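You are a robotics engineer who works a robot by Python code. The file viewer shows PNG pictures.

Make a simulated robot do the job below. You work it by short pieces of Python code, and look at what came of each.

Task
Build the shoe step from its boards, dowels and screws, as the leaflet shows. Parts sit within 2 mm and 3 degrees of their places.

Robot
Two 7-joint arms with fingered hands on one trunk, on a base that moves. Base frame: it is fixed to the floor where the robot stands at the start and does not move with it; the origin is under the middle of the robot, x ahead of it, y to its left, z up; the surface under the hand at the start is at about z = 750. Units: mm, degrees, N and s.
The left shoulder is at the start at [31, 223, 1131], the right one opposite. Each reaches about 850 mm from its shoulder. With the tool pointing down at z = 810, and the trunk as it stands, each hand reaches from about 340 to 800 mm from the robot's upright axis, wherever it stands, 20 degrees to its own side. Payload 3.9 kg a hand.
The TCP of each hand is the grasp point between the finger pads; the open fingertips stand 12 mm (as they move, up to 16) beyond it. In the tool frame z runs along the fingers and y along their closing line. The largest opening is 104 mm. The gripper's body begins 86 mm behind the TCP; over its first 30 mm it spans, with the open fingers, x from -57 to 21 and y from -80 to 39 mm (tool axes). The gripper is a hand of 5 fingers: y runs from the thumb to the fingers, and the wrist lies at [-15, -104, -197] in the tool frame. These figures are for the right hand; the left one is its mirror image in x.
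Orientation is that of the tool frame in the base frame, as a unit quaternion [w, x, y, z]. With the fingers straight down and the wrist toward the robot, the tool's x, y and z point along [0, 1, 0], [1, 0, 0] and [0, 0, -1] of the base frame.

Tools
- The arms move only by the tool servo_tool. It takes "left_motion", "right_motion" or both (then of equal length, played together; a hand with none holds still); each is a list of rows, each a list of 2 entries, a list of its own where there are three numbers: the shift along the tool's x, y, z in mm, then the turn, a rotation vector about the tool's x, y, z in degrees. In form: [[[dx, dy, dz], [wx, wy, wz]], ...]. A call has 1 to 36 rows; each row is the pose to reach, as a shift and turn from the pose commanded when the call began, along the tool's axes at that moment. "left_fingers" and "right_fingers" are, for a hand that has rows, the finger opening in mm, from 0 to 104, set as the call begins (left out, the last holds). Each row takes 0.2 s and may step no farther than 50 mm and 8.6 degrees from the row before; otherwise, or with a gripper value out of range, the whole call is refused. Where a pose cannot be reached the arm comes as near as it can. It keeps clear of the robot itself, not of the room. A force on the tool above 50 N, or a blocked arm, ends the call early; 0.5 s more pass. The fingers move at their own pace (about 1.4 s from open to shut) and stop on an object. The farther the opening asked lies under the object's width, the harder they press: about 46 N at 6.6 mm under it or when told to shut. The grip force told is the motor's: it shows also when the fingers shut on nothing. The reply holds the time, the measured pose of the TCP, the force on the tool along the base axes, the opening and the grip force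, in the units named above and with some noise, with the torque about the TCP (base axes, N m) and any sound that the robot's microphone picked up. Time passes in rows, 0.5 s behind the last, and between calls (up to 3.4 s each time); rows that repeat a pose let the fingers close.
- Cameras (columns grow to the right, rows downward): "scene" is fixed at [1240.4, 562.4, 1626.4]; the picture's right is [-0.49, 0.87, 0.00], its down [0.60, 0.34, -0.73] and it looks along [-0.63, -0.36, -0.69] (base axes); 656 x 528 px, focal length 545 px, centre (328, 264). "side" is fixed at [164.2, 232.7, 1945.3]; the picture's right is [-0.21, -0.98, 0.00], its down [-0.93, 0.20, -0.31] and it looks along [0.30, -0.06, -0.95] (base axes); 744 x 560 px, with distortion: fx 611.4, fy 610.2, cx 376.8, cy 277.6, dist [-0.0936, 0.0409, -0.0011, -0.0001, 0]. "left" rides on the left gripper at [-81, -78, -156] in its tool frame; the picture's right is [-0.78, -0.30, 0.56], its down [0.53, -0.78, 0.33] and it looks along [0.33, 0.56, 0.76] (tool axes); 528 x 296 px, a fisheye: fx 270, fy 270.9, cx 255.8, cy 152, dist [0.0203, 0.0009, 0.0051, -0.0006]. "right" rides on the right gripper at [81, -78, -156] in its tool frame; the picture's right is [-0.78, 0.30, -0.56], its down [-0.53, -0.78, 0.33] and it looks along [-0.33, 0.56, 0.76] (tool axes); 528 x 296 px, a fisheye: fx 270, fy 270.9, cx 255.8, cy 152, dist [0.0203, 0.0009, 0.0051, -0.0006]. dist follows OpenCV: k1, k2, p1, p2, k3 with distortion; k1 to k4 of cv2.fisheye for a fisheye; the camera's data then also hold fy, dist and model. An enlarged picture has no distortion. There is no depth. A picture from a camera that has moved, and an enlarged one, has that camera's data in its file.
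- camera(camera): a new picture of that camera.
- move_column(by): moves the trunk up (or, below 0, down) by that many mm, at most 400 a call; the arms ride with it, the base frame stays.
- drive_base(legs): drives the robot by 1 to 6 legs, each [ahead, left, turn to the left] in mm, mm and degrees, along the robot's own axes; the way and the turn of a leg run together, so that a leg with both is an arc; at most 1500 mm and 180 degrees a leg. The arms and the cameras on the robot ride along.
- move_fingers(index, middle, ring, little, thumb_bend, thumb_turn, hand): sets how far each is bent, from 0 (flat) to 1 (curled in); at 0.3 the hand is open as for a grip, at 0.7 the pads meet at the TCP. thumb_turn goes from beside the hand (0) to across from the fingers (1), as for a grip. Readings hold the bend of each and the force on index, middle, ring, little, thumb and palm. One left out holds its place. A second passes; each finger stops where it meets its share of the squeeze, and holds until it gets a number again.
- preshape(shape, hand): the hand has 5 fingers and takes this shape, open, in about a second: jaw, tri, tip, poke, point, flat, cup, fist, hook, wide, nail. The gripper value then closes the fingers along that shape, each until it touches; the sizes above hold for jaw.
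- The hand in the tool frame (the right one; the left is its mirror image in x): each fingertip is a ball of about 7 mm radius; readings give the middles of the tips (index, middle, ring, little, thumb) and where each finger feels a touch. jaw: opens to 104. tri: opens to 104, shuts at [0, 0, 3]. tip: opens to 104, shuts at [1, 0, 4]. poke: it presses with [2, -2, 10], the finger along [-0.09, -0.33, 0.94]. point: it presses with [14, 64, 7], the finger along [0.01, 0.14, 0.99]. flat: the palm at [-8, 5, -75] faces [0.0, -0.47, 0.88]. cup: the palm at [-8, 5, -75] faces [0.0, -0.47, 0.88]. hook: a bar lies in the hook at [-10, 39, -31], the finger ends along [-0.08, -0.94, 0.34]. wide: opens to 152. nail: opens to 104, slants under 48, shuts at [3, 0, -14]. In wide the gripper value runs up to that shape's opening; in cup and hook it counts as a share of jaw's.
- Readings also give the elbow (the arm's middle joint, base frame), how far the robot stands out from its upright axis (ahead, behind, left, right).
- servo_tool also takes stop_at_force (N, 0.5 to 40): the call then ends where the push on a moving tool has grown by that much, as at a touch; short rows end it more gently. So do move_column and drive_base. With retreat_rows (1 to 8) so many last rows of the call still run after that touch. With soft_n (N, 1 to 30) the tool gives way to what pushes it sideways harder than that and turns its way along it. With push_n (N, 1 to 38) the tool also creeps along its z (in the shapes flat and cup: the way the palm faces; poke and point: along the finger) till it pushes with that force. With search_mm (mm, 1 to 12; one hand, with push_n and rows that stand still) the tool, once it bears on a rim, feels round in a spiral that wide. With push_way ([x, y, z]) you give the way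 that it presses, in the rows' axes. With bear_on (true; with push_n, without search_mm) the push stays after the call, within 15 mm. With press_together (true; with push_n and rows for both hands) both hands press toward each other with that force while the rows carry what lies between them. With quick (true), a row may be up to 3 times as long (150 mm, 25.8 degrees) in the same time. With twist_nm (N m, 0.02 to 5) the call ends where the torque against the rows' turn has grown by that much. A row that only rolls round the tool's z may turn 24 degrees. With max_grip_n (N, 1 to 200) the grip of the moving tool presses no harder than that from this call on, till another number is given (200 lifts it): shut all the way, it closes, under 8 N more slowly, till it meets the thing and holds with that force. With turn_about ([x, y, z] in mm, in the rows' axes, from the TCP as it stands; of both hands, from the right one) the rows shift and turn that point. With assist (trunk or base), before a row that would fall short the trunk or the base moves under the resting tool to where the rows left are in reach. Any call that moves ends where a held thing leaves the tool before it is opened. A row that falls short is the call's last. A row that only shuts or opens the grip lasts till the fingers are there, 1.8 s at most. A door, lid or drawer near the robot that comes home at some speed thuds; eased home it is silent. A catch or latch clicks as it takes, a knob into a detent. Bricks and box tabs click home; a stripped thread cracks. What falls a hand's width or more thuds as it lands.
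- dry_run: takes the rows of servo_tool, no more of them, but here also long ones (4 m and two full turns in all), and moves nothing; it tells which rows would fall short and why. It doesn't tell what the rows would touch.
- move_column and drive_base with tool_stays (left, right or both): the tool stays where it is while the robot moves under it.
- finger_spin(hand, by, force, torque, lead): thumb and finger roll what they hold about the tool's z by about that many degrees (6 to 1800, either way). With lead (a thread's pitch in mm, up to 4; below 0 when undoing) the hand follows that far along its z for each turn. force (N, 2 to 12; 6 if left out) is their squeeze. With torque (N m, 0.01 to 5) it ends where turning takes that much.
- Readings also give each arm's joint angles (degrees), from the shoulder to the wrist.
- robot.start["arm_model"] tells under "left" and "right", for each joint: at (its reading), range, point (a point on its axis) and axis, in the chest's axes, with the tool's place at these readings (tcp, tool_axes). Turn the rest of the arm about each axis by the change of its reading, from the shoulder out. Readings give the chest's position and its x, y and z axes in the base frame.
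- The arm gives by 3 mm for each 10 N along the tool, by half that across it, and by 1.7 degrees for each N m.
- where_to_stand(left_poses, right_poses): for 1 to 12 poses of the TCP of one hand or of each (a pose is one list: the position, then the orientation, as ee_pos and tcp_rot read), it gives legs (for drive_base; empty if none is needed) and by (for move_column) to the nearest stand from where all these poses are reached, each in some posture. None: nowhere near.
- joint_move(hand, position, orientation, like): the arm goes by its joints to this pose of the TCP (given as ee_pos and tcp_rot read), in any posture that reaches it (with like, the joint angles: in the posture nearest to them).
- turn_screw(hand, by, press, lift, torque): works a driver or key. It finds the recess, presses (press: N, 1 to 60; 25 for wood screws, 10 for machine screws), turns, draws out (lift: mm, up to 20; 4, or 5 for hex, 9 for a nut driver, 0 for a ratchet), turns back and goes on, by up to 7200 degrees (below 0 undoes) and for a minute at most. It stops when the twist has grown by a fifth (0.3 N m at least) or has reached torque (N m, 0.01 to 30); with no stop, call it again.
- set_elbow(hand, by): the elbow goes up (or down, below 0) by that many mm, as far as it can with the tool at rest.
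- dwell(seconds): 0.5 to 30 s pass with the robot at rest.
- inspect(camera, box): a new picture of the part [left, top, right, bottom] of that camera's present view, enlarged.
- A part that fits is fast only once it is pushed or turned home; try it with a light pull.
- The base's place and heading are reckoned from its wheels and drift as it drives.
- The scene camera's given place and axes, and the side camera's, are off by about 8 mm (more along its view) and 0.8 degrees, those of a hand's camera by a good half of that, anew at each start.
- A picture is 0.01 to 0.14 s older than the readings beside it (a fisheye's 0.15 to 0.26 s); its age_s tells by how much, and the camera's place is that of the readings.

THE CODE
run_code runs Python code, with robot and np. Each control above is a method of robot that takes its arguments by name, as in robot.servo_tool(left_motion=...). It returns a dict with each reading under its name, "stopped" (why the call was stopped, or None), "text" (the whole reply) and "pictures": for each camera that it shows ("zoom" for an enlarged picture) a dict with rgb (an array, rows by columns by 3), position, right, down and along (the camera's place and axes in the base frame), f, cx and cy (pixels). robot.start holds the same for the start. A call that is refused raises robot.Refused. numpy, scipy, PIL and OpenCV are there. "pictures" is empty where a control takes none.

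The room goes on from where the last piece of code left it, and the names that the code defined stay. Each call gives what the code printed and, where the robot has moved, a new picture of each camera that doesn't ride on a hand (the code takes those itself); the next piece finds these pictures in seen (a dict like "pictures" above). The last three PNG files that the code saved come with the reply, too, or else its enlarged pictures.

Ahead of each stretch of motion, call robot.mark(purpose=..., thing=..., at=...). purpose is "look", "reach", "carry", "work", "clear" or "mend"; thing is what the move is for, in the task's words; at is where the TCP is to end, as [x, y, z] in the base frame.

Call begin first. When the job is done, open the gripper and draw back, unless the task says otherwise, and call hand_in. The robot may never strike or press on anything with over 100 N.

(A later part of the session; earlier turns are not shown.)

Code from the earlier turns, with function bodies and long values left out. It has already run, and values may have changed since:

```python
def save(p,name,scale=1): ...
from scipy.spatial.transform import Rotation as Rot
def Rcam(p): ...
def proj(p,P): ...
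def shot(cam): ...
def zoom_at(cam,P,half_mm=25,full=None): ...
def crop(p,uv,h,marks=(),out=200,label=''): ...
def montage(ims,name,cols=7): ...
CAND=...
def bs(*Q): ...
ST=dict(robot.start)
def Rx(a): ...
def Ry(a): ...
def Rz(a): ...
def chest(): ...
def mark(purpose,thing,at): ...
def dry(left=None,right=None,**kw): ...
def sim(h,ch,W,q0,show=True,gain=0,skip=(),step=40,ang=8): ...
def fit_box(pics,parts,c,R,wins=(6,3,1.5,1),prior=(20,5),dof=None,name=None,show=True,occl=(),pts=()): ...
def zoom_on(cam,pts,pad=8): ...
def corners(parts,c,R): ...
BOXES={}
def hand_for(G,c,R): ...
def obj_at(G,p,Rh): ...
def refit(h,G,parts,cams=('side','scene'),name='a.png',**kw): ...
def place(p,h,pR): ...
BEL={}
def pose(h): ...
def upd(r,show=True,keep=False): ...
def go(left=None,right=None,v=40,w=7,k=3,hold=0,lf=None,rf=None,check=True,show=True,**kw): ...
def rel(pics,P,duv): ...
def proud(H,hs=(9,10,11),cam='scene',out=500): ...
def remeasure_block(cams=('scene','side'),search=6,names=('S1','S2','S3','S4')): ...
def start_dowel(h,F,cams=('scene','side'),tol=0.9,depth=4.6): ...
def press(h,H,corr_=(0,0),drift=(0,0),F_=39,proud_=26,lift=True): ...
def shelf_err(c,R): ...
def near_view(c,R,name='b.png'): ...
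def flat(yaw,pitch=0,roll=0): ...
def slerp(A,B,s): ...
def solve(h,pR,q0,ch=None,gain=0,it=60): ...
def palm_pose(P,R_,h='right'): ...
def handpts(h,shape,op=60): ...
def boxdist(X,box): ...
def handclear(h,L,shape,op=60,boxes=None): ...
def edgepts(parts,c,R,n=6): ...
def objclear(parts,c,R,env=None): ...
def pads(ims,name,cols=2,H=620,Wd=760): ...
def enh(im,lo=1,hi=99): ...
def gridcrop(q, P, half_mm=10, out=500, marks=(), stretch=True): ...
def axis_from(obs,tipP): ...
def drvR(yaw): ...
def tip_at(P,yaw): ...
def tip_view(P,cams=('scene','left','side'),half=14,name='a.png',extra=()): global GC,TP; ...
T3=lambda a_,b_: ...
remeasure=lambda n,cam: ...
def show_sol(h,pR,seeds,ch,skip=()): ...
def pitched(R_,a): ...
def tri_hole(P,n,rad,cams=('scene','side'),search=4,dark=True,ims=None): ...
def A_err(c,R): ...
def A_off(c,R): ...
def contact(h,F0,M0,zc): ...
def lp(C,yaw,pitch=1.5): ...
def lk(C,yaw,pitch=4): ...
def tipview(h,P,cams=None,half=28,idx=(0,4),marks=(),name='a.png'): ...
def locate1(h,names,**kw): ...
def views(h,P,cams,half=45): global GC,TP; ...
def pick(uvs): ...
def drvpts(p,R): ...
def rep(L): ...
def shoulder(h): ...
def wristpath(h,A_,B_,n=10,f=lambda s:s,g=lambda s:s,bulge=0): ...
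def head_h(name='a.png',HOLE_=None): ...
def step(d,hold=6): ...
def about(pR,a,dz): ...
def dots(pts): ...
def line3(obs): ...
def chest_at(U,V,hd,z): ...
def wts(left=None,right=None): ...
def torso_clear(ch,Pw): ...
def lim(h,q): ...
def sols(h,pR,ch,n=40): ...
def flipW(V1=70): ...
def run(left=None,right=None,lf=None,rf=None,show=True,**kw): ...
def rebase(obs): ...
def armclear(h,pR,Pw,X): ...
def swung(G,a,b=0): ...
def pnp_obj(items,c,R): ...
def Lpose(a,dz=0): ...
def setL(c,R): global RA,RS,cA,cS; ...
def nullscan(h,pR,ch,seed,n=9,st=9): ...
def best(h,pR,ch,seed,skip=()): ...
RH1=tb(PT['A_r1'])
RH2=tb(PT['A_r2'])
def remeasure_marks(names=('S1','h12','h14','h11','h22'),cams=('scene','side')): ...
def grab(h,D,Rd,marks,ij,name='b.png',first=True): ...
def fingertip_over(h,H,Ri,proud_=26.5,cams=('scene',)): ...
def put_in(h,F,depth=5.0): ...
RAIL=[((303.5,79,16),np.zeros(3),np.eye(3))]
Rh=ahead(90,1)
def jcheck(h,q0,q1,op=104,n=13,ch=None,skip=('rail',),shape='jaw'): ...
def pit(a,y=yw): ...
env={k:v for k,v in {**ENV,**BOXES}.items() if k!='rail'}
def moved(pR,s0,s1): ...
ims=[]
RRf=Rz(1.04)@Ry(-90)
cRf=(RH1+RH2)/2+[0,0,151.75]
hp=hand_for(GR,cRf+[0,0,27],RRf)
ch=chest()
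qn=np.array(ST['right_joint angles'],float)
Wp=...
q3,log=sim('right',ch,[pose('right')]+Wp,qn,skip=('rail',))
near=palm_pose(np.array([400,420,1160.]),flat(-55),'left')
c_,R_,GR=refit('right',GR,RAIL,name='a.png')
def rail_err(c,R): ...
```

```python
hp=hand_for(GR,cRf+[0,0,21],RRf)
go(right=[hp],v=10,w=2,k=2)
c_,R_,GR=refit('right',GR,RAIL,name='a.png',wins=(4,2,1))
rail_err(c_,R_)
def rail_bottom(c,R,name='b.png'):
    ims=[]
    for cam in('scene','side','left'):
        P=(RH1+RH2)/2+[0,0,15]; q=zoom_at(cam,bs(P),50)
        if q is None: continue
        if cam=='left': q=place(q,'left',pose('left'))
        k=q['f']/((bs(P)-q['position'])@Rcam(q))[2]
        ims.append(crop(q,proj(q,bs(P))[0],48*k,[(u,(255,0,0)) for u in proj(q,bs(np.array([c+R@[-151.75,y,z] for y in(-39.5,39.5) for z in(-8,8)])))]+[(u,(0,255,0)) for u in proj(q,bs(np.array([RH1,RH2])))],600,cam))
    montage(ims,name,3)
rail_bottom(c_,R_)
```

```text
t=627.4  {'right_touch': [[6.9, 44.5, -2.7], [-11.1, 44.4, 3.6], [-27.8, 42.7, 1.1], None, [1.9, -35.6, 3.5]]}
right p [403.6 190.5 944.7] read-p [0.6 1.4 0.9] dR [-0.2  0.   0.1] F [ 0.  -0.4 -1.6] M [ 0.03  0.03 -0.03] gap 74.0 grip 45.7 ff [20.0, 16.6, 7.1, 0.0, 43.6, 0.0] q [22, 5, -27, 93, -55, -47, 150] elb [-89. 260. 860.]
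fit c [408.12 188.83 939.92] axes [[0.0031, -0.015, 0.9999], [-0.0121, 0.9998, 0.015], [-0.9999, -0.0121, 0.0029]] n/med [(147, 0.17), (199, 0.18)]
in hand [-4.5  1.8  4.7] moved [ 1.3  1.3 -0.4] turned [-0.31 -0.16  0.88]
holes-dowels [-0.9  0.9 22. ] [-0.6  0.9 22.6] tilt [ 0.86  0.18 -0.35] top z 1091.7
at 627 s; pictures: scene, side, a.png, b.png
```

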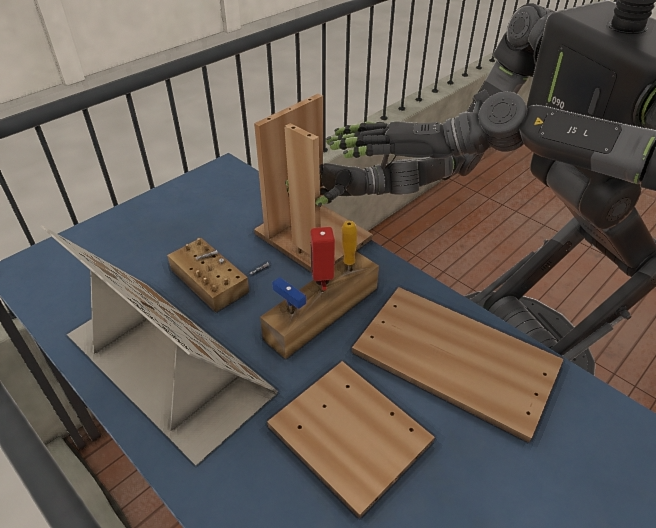

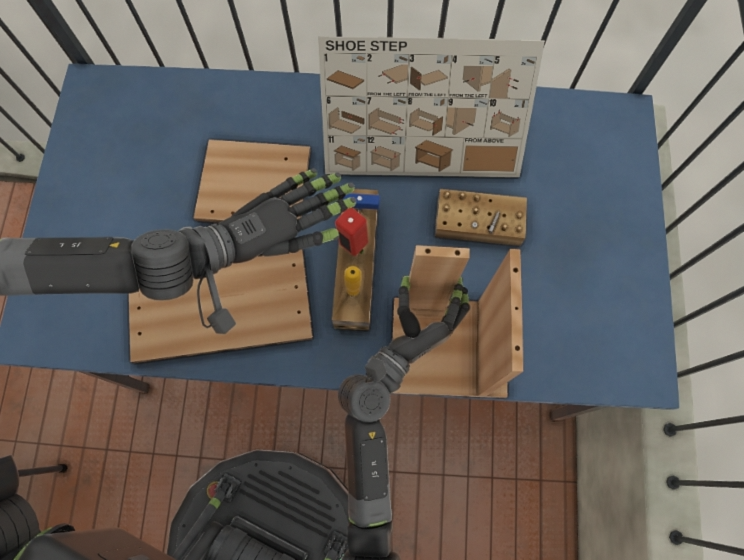

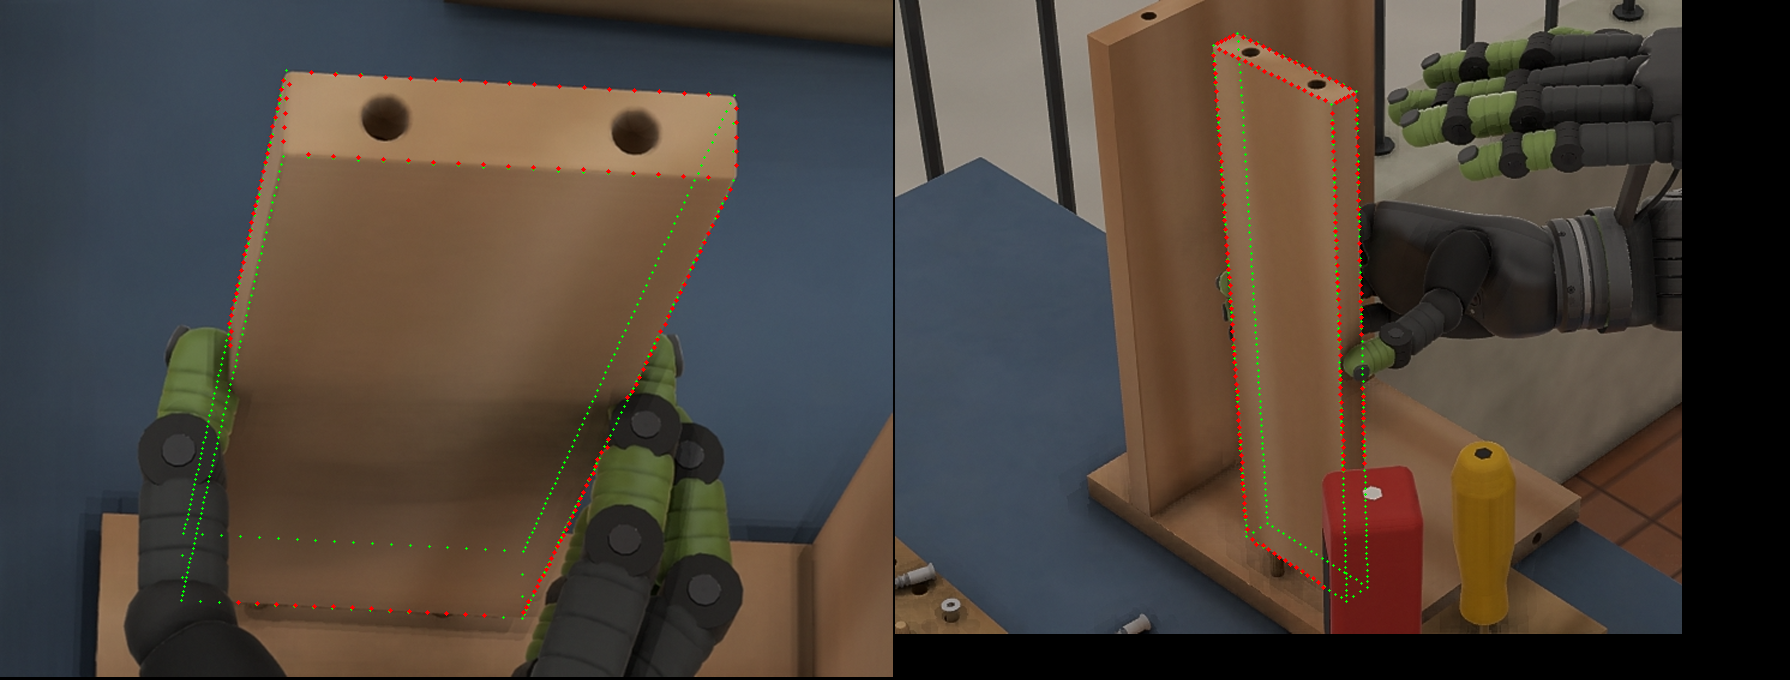

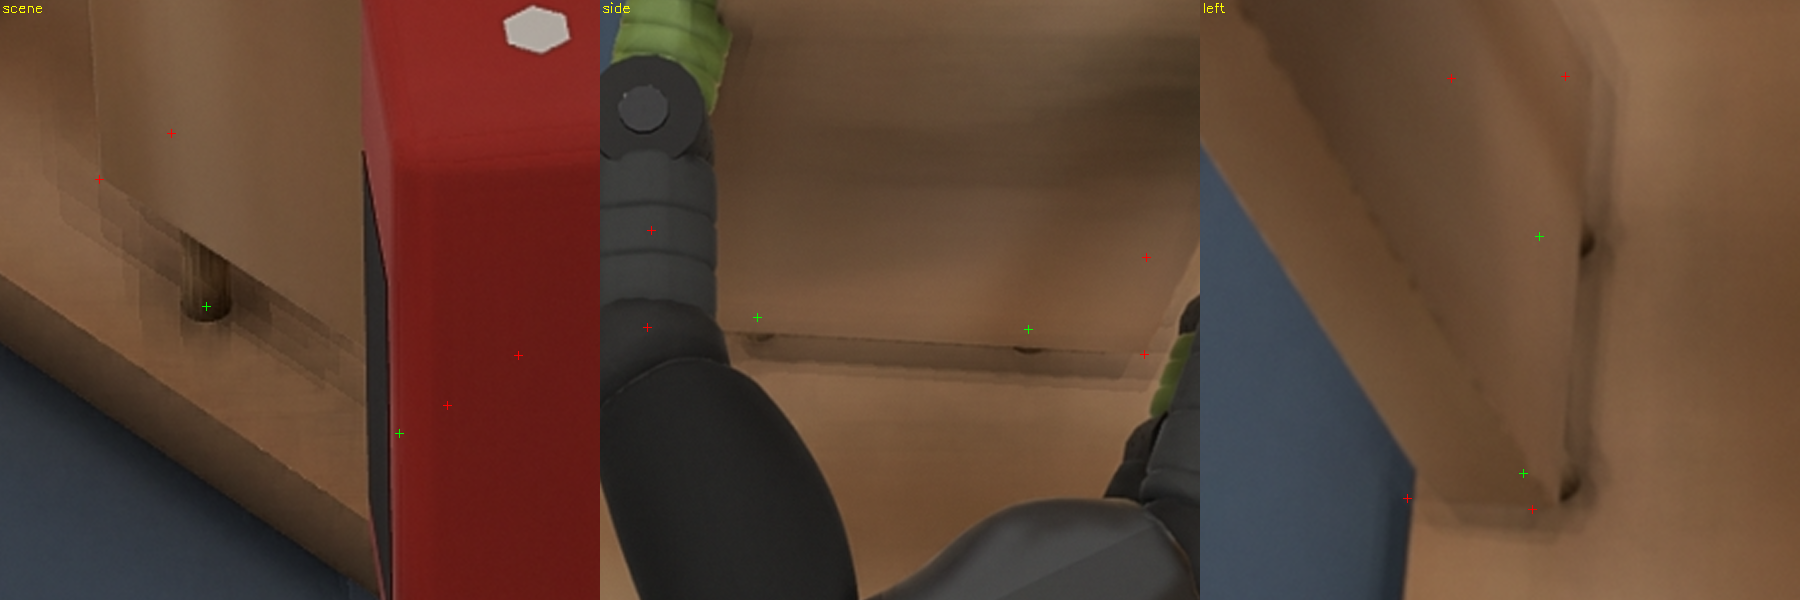

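```python
p0,R0=pose('right')
mark('work','rail',p0-[0,0,22])
go(right=[(p0+[0.6,-0.5,-2],R0),(p0+[0.6,-0.5,-11],R0)],v=2,k=1,stop_at_force=8)
c_,R_,GR=refit('right',GR,RAIL,name='a.png',wins=(4,2,1)); rail_err(c_,R_); rail_bottom(c_,R_)
```

```text
t=629.1 STOPPED: stopped in row 6 (right hand): the force on the tool changed by as much as was asked; the commanded pose now lies on the row's line, as far along as the tool got {'right_touch': [[6.0, 44.0, -0.4], [-10.0, 44.2, 4.3], [-27.5, 43.3, 0.9], None, [1.2, -36.1, 2.1]], 'stopped in row 6 (right hand)': "the force on the tool changed by as much as was asked; the commanded pose now lies on the row's line, as far along as the tool got"}
right p [404.8 189.7 941.1] read-p [0.6 1.4 0.9] dR [-0.2  0.   0.1] F [-1.  -0.2  1.6] M [-0.11  0.05  0.  ] gap 70.2 grip 45.8 ff [19.7, 15.8, 6.8, 0.0, 42.5, 0.0] q [22, 4, -27, 92, -56, -46, 151] elb [-87. 261. 861.]
fit c [410.42 189.06 937.33] axes [[0.0055, -0.0212, 0.9998], [-0.0122, 0.9997, 0.0213], [-0.9999, -0.0123, 0.0052]] n/med [(144, 0.17), (199, 0.21)]
in hand [-3.5  0.8  5.7] moved [ 1. -1.  1.] turned [-0.04 -0.18  0.76]
holes-dowels [ 1.1  2.1 19.2] [ 1.3  2.1 20.2] tilt [ 1.22  0.32 -0.34] top z 1089.0
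at 629 s; pictures: scene, side, a.png, b.png
```

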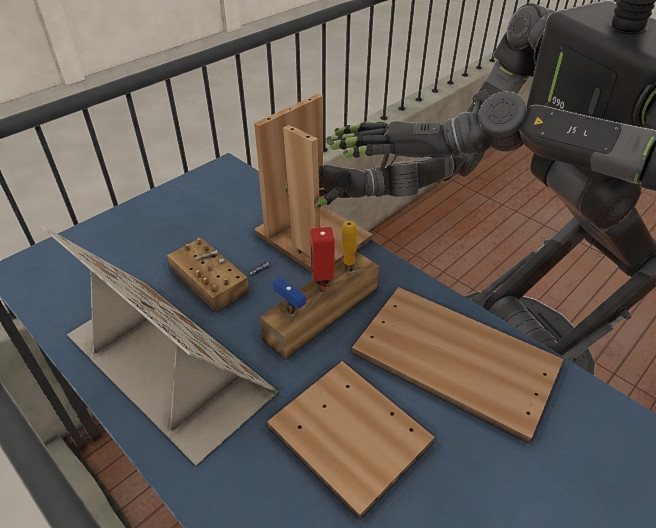

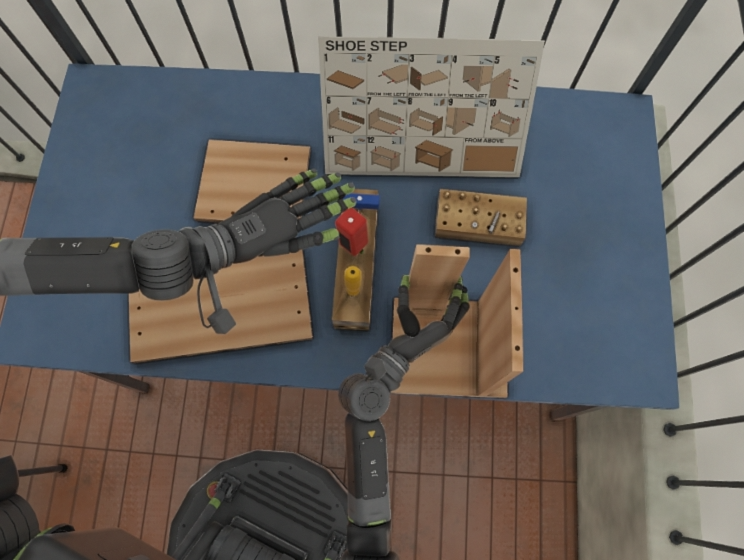

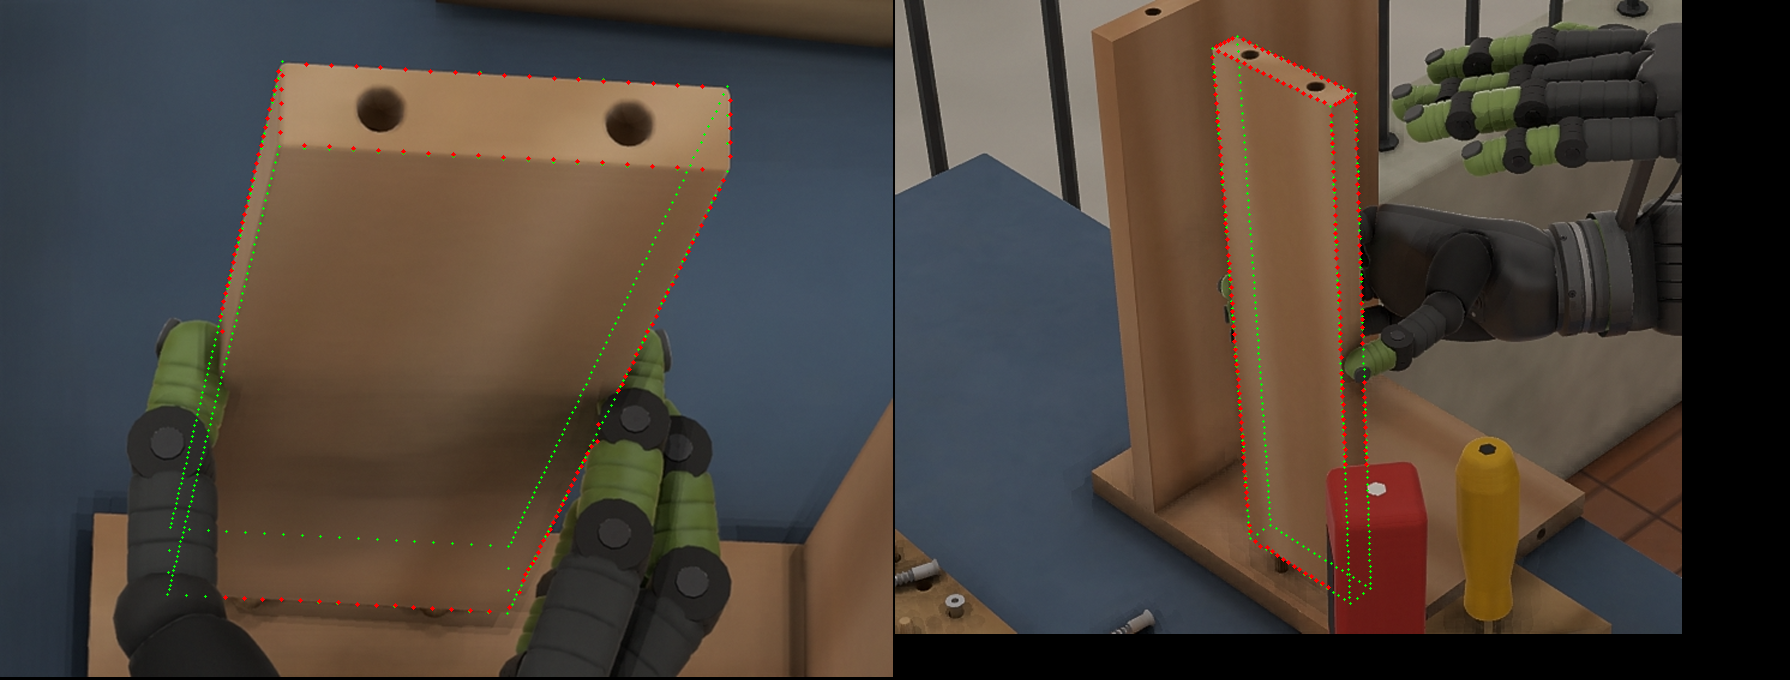

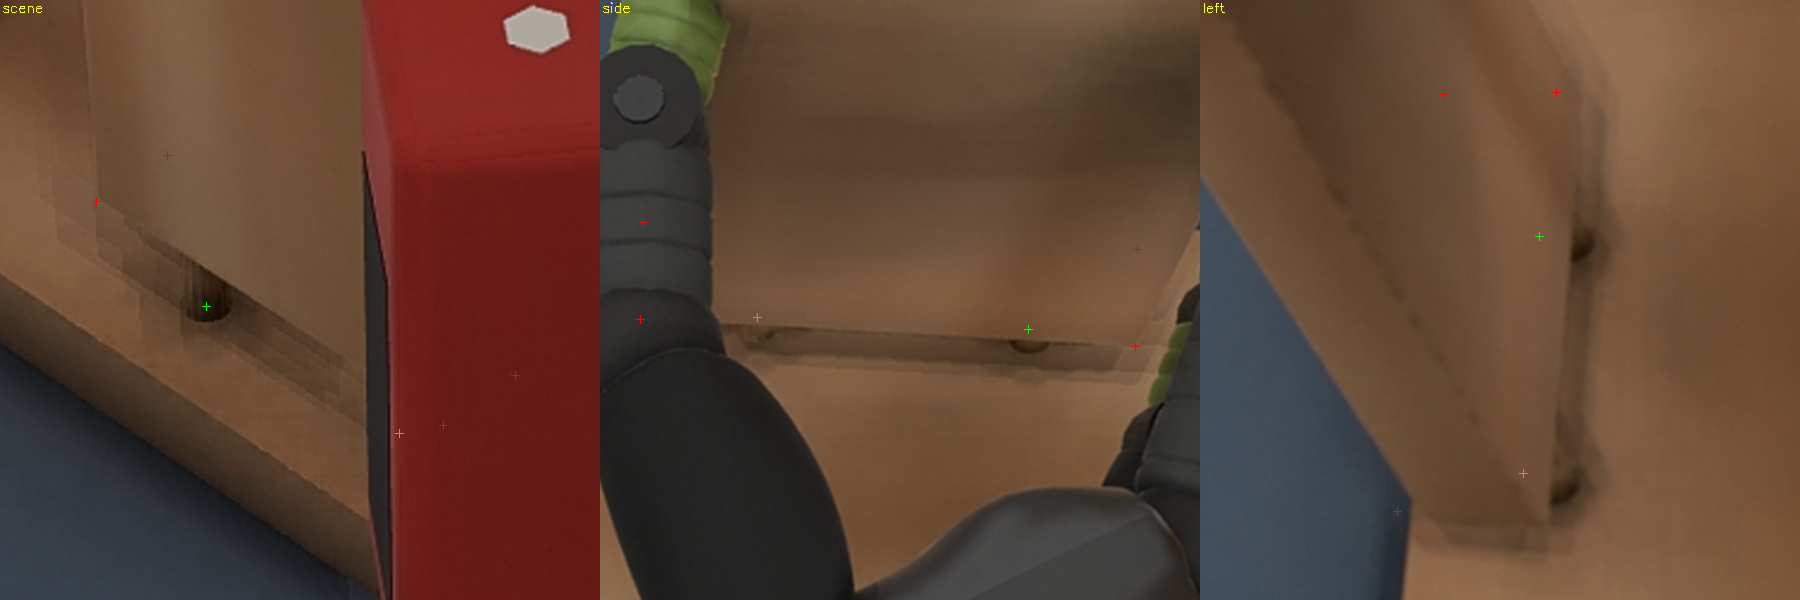

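```python
hp=hand_for(GR,cRf+[0,0,20],RRf); print(hp[0]-pose('right')[0])
go(right=[hp],v=2,w=0.6,k=1,hold=1)
c_,R_,GR=refit('right',GR,RAIL,name='a.png',wins=(4,2,1)); rail_err(c_,R_)
```

```text
[-2.04  1.16  0.28]
t=630.0  {'right_touch': [[6.3, 44.3, -2.3], [-11.2, 43.6, 3.7], [-27.6, 43.5, 1.1], None, [1.2, -36.2, 3.1]]}
right p [402.8 190.9 941.3] read-p [1.3 0.9 1.7] dR [ 0.5 -0.1 -0.2] F [-0.2  1.7  1.7] M [-0.03 -0.02 -0.01] gap 71.8 grip 46.0 ff [18.6, 16.6, 7.2, 0.0, 43.0, 0.0] q [22, 4, -27, 92, -57, -46, 151] elb [-88. 260. 861.]
fit c [408.69 189.64 937.32] axes [[-0.006, -0.016, 0.9999], [-0.0092, 0.9998, 0.016], [-0.9999, -0.0091, -0.0061]] n/med [(149, 0.17), (200, 0.16)]
in hand [-3.8  1.3  6. ] moved [-0.3  0.5  0.3] turned [-0.49  0.35  0.93]
holes-dowels [ 1.   1.9 19.3] [ 1.4  1.9 20. ] tilt [ 0.92 -0.34 -0.52] top z 1089.0
at 630 s; pictures: scene, side, a.png
```

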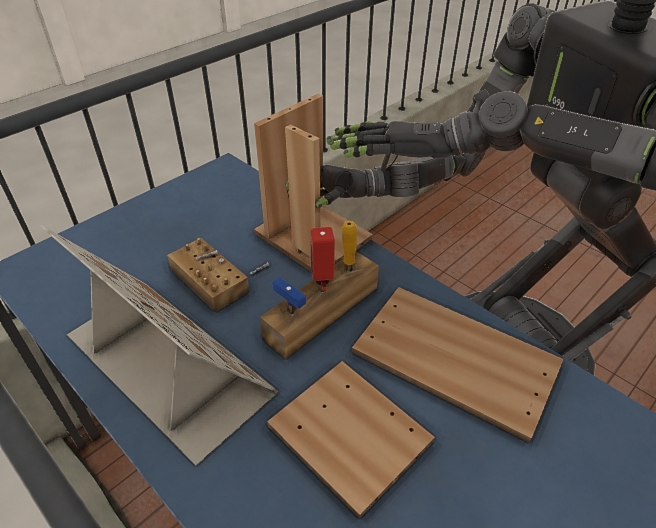

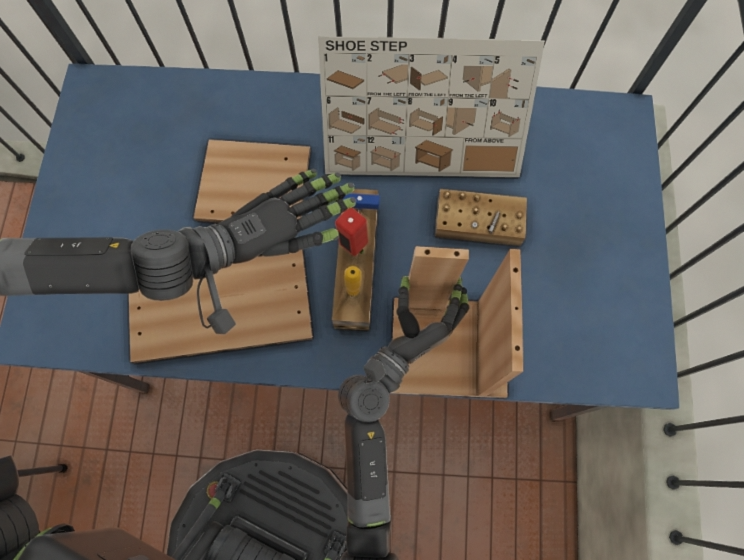

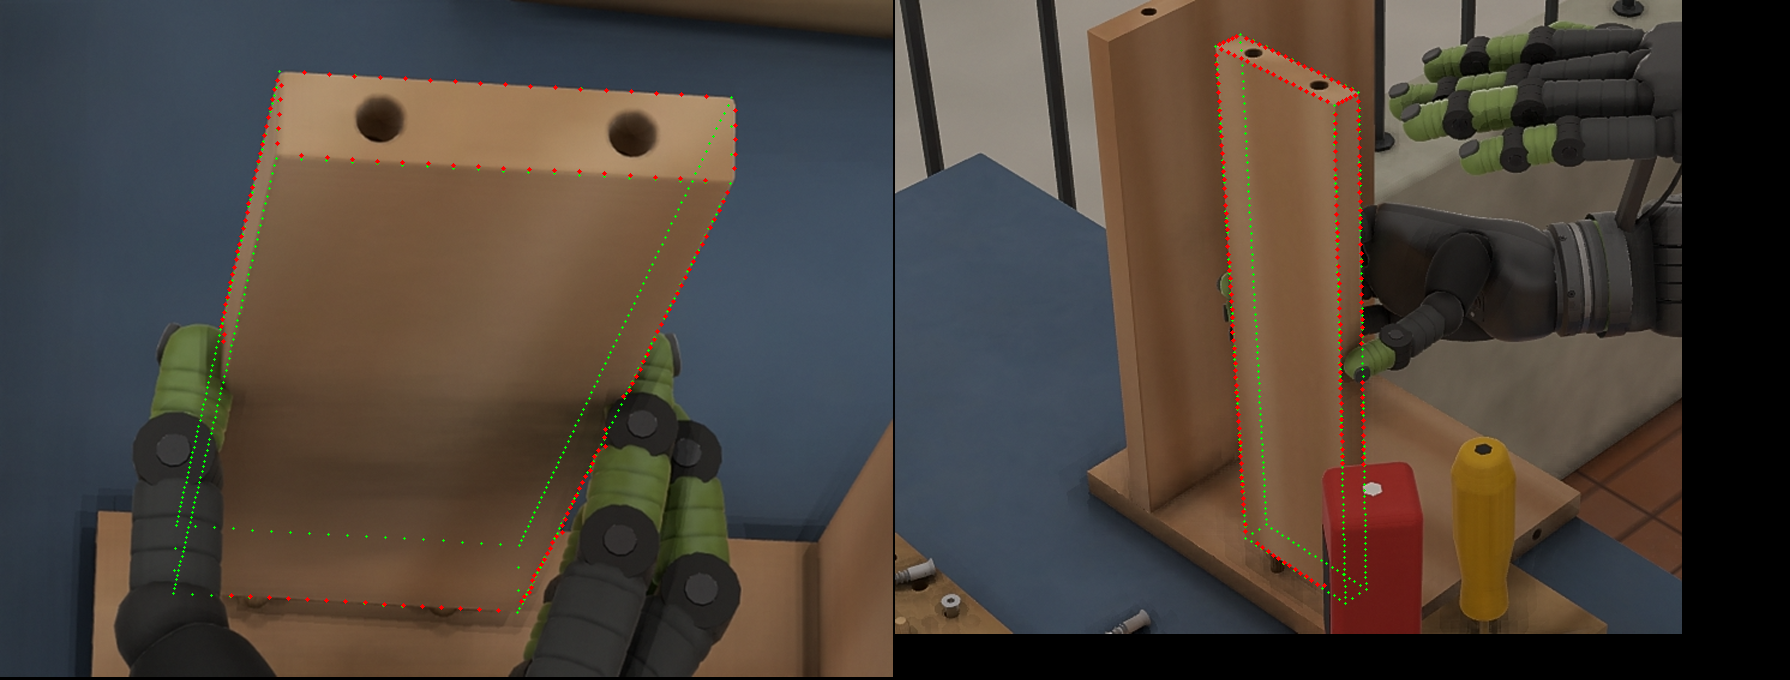

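```python
p0,R0=pose('right')
go(right=[(p0+[0,0,2.2],R0)],k=1,hold=1)
c_,R_,GR=refit('right',GR,RAIL,name=None,wins=(4,2,1)); rail_err(c_,R_)
```

```text
t=630.5  {'right_touch': [[5.0, 43.1, -3.4], [-12.2, 44.1, 4.3], [-28.0, 43.1, 1.6], None, [-1.9, -35.9, 2.9]]}
right p [402.8 190.9 943.5] read-p [ 0.1  1.6 -2.5] dR [ 0.8  0.1 -0. ] F [ 0.6  2.2 -6.1] M [ 0.23 -0.03  0.02] gap 72.5 grip 45.9 ff [18.3, 16.2, 7.5, 0.0, 43.4, 0.0] q [22, 4, -27, 93, -56, -46, 151] elb [-90. 258. 860.]
fit c [408.23 189.42 934.18] axes [[-0.0035, -0.0045, 1.0], [-0.0176, 0.9998, 0.0044], [-0.9998, -0.0176, -0.0036]] n/med [(142, 0.21), (199, 0.18)]
in hand [-9.2  1.3  5.8] moved [-5.4  0.  -0.2] turned [ 0.46 -0.14 -0.68]
holes-dowels [ 0.4 -0.1 16.4] [ 0.4 -0.1 16.6] tilt [ 0.26 -0.2  -0.03] top z 1085.9
at 630 s; pictures: scene, side, 2214_zoom.png, 2216_zoom.png
```

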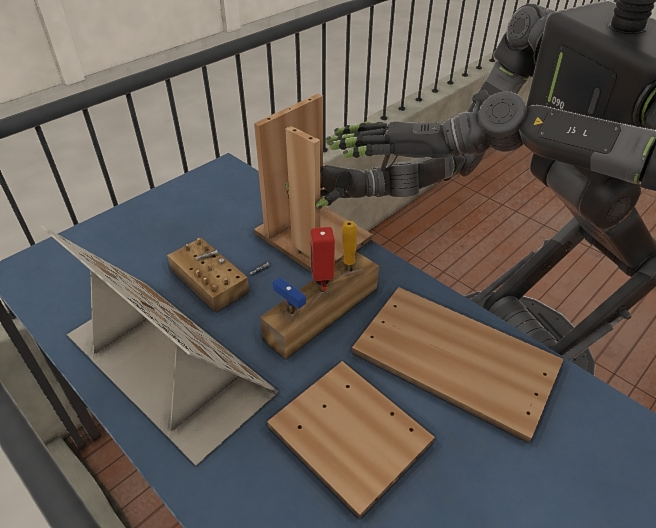

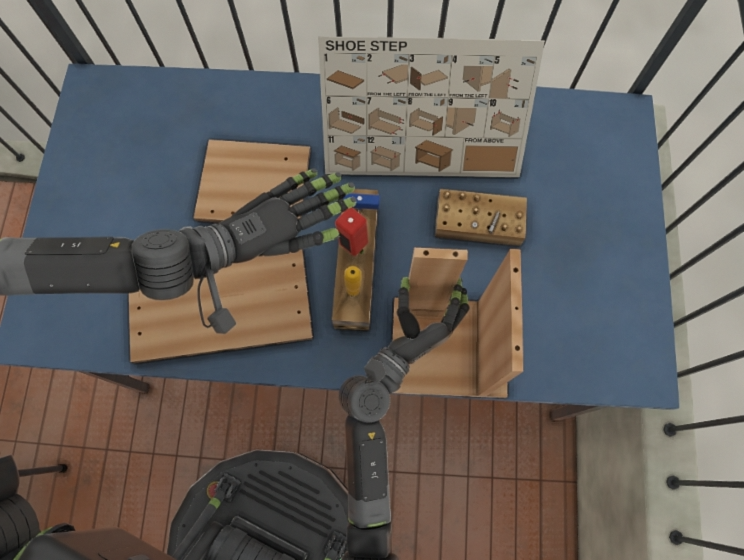

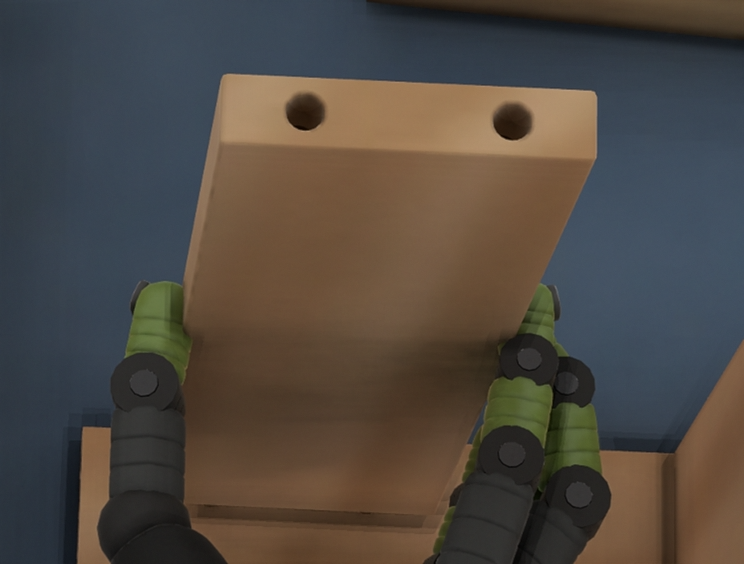

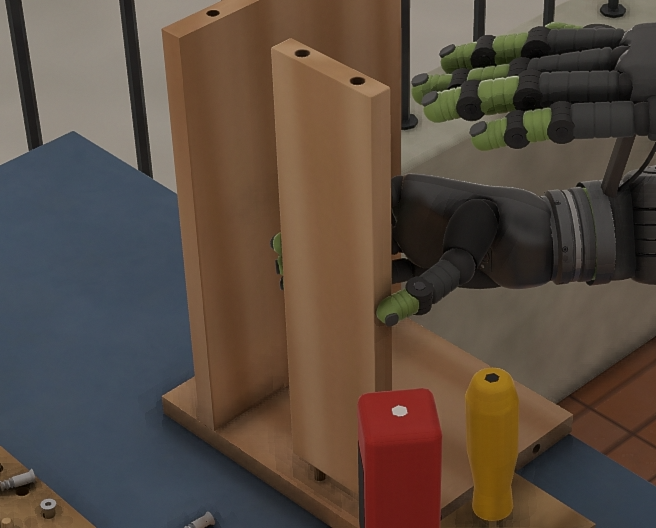

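```python
p0,R0=pose('right'); TOPC=(RH1+RH2)/2+[0,0,303.5]
ov=palm_pose(TOPC+[0,0,38],flat(-45),'left')
mark('work','rail',ov[0]-[0,0,38])
go(right=[(p0+[0.3,0,-15],R0)],left=[(ov[0]+[0,70,30],ov[1]),ov],v=30,hold=1)
c_,R_=fit_box([zoom_on(k,corners(RAIL,c_,R_)) for k in('scene','side')],RAIL,c_-[0,0,3],R_,wins=(5,3,1.5,1),name='a.png'); rail_err(c_,R_)
```

```text
t=633.7  {'right_touch': [[8.7, 45.2, -1.4], [-9.4, 45.6, 4.2], [-26.0, 44.0, 0.8], None, [2.2, -35.1, 2.6]]}
left p [ 424.6  162.6 1038.9] read-p [ 5.2 -0.7  1.8] dR [-0.   0.1  0.5] F [ 0.  -0.8  1. ] M [ 0.01 -0.03 -0.02] gap 0.0 grip 0.0 ff [0.0, 0.0, 0.1, 0.0, 0.1, 0.0] q [99, 1, -101, 65, 40, -43, 72] elb [ 263.  601. 1195.]
right p [403.1 190.9 928.5] read-p [-0.   0.5 11.2] dR [-0.  -1.  -0.1] F [ 0.6 -1.2 13.3] M [-0.07 -0.01  0.01] gap 67.1 grip 46.0 ff [19.5, 16.2, 7.2, 0.0, 41.2, 0.1] q [22, 4, -27, 91, -60, -44, 154] elb [-90. 264. 858.]
fit c [408.03 187.04 937.29] axes [[-0.0071, -0.002, 1.0], [-0.0145, 0.9999, 0.0019], [-0.9999, -0.0144, -0.0072]] n/med [(168, 0.13), (75, 0.08)]
holes-dowels [ 0.6 -2.8 19.6] [ 0.8 -2.8 19.7] tilt [ 0.12 -0.41 -0.21] top z 1089.0
at 634 s; pictures: scene, side, a.png
```

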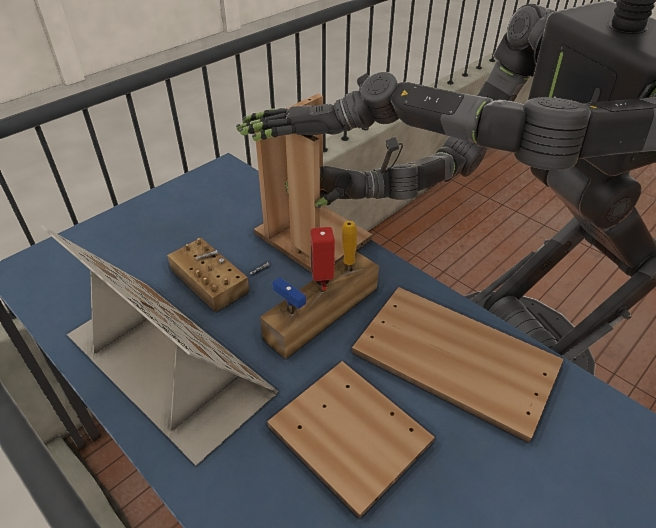

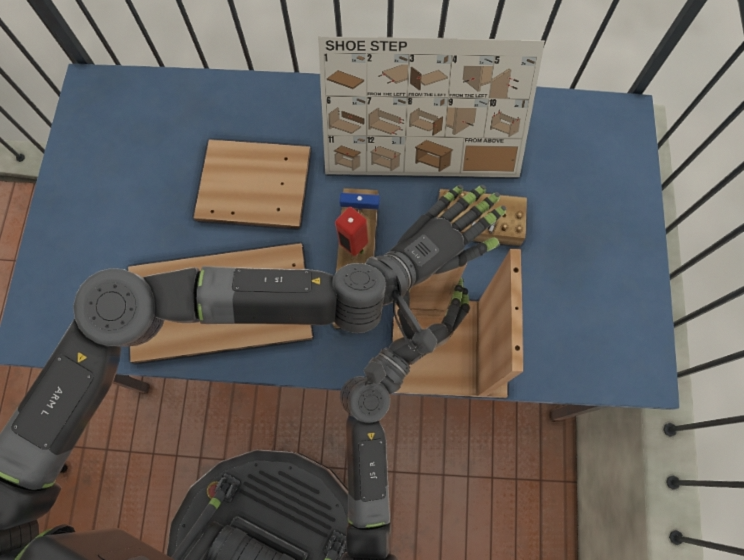

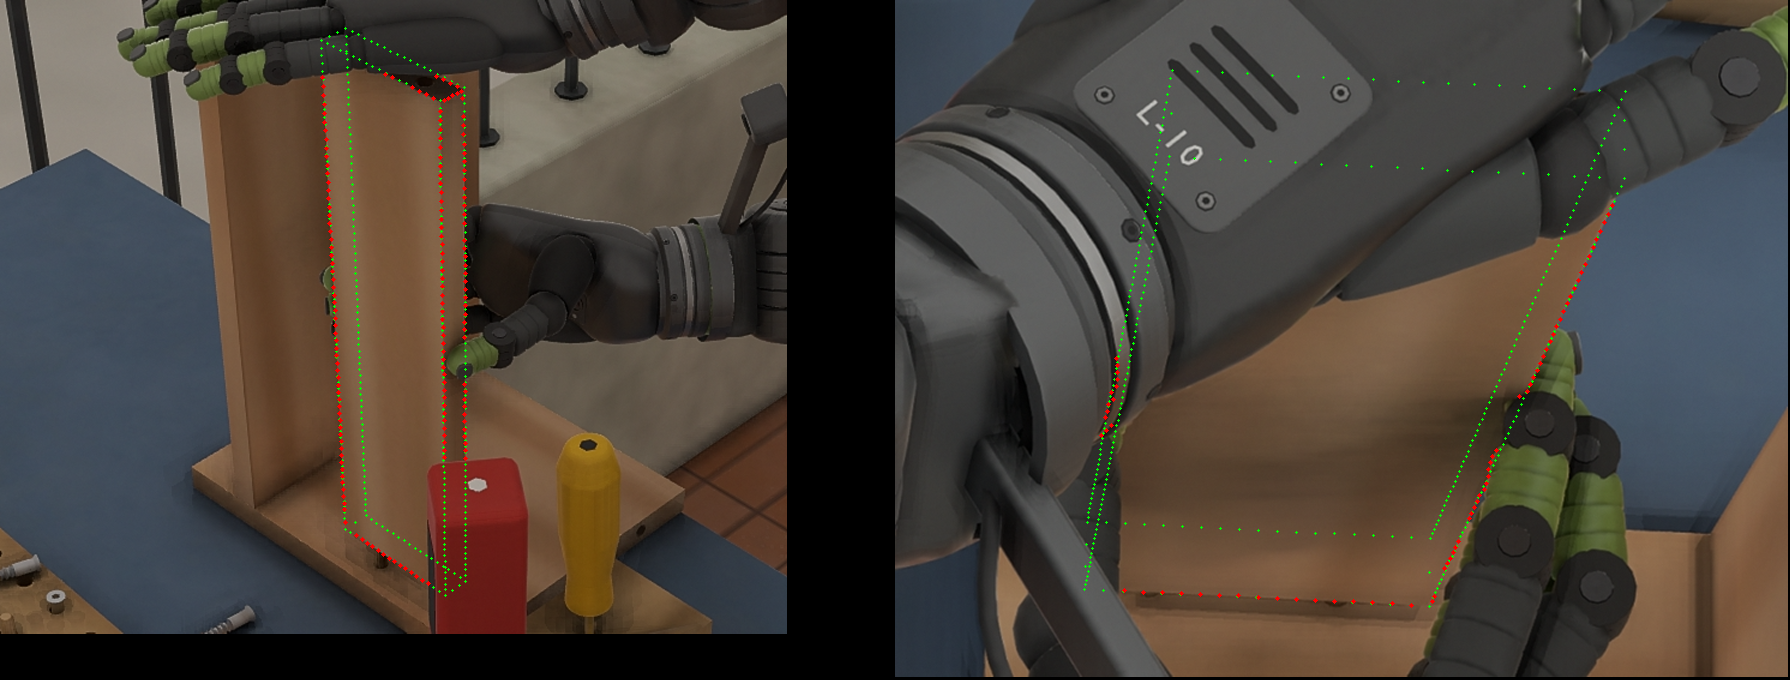

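```python
p0,R0=pose('right')
mark('mend','rail',p0+[0,3,0])
rows=[(p0+[-0.3,0.5,5],R0),(p0+[-0.6,1.5,10],R0),(p0+[-0.6,2.5,11.5],R0),(p0+[-0.6,3.5,11.5],R0),(p0+[-0.6,4.3,11.5],R0),(p0+[-0.6,4.5,11],R0)]
r=run(right=rows); BEL['right']=rows[-1]
def railfit(name='a.png',dz=0):
    global c_,R_
    c_,R_=fit_box([zoom_on(k,corners(RAIL,c_,R_)) for k in('scene','side')],RAIL,c_+[0,0,dz],R_,wins=(5,3,1.5,1),name=name); rail_err(c_,R_)
railfit()
```

```text
t=635.4  {'right_touch': [[7.2, 45.2, -1.0], [-10.1, 44.2, 3.9], [-27.2, 44.3, 1.3], None, [-2.3, -34.7, 3.2]]}
right p [403.1 195.  943.6] read-p [0. 0. 0.] dR [0. 0. 0.] F [ 0.6 -0.3  2.7] M [ 0.05 -0.03 -0.01] gap 73.6 grip 46.3 ff [18.4, 17.0, 7.4, 0.1, 42.3, 0.1] q [22, 4, -27, 93, -58, -45, 151] elb [-88. 265. 859.]
fit c [407.91 192.16 936.72] axes [[-0.0128, 0.0244, 0.9996], [-0.0253, 0.9994, -0.0247], [-0.9996, -0.0257, -0.0122]] n/med [(168, 0.16), (63, 0.2)]
holes-dowels [ 1.6 -1.7 19.7] [ 1.3 -1.7 18.6] tilt [-1.4  -0.73  0.42] top z 1088.4
at 635 s; pictures: scene, side, a.png
```

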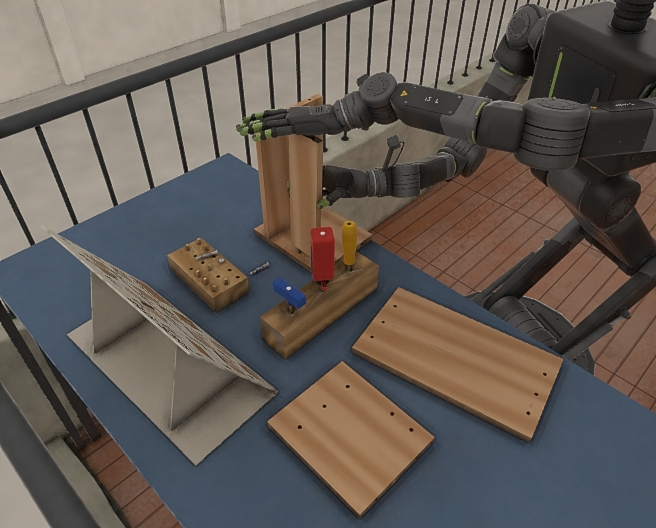

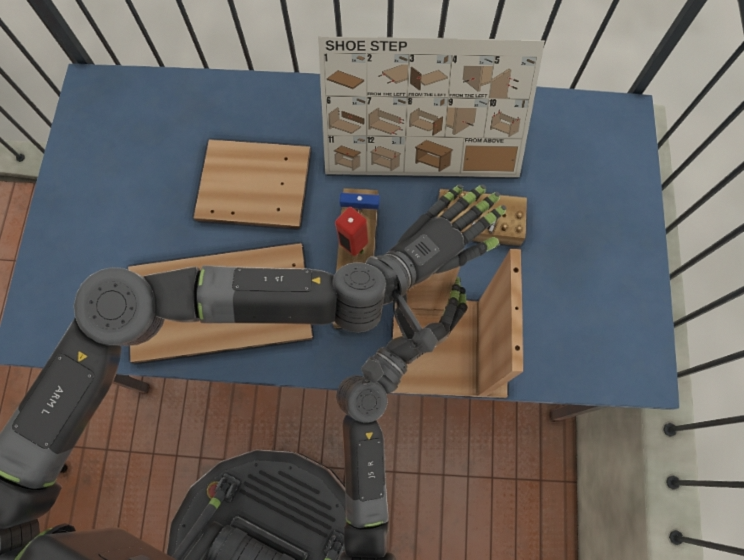

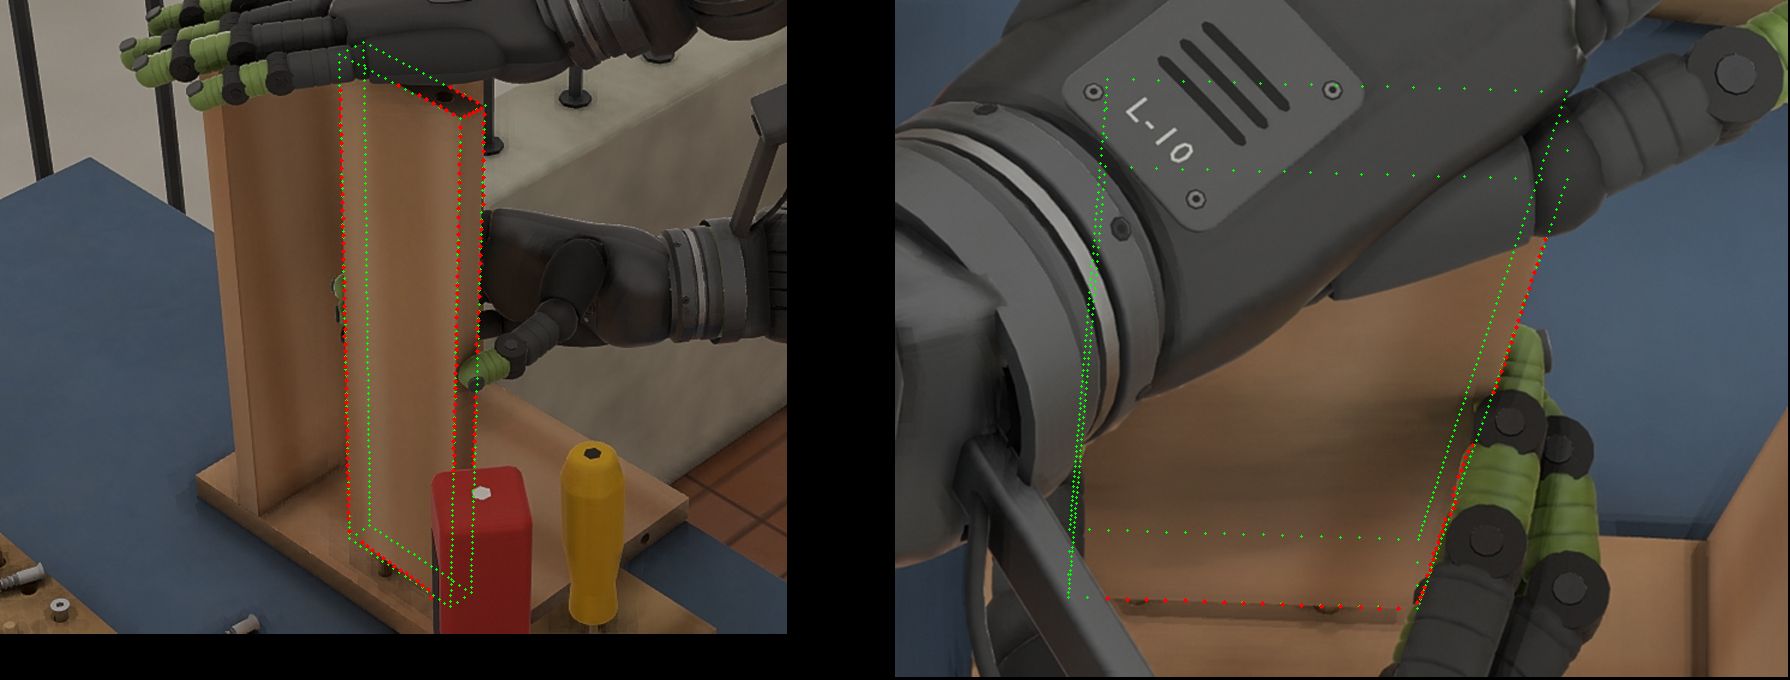

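```python
p0,R0=pose('right')
rows=[(p0+[0.3*s,-1.5*s,dz],Rx(2.3*s)@Ry(1.05*s)@R0) for s,dz in[(0.3,1.2),(0.55,2.2),(0.8,2.6),(1,2.6),(1,2.6),(1,1.5),(1,0.5)]]
r=run(right=rows); BEL['right']=rows[-1]
railfit()
```

```text
t=637.4  {'right_touch': [[7.0, 44.6, -1.9], [-9.3, 44.1, 3.6], [-27.2, 45.0, 0.8], None, [-1.0, -34.5, 3.2]]}
right p [402.5 193.6 941. ] read-p [0. 0. 0.] dR [0. 0. 0.] F [ 0.3 -2.2 -1.8] M [-0.34 -0.   -0.03] gap 73.5 grip 45.8 ff [19.8, 17.6, 6.9, 0.1, 42.0, 0.0] q [22, 4, -26, 93, -54, -46, 149] elb [-91. 266. 856.]
fit c [407.8  190.46 935.36] axes [[-0.0004, -0.0005, 1.0], [-0.0185, 0.9998, 0.0005], [-0.9998, -0.0185, -0.0004]] n/med [(171, 0.16), (66, 0.26)]
holes-dowels [-0.5  0.4 17.7] [-0.6  0.4 17.7] tilt [ 0.03 -0.02  0.02] top z 1087.1
at 637 s; pictures: scene, side, a.png
```

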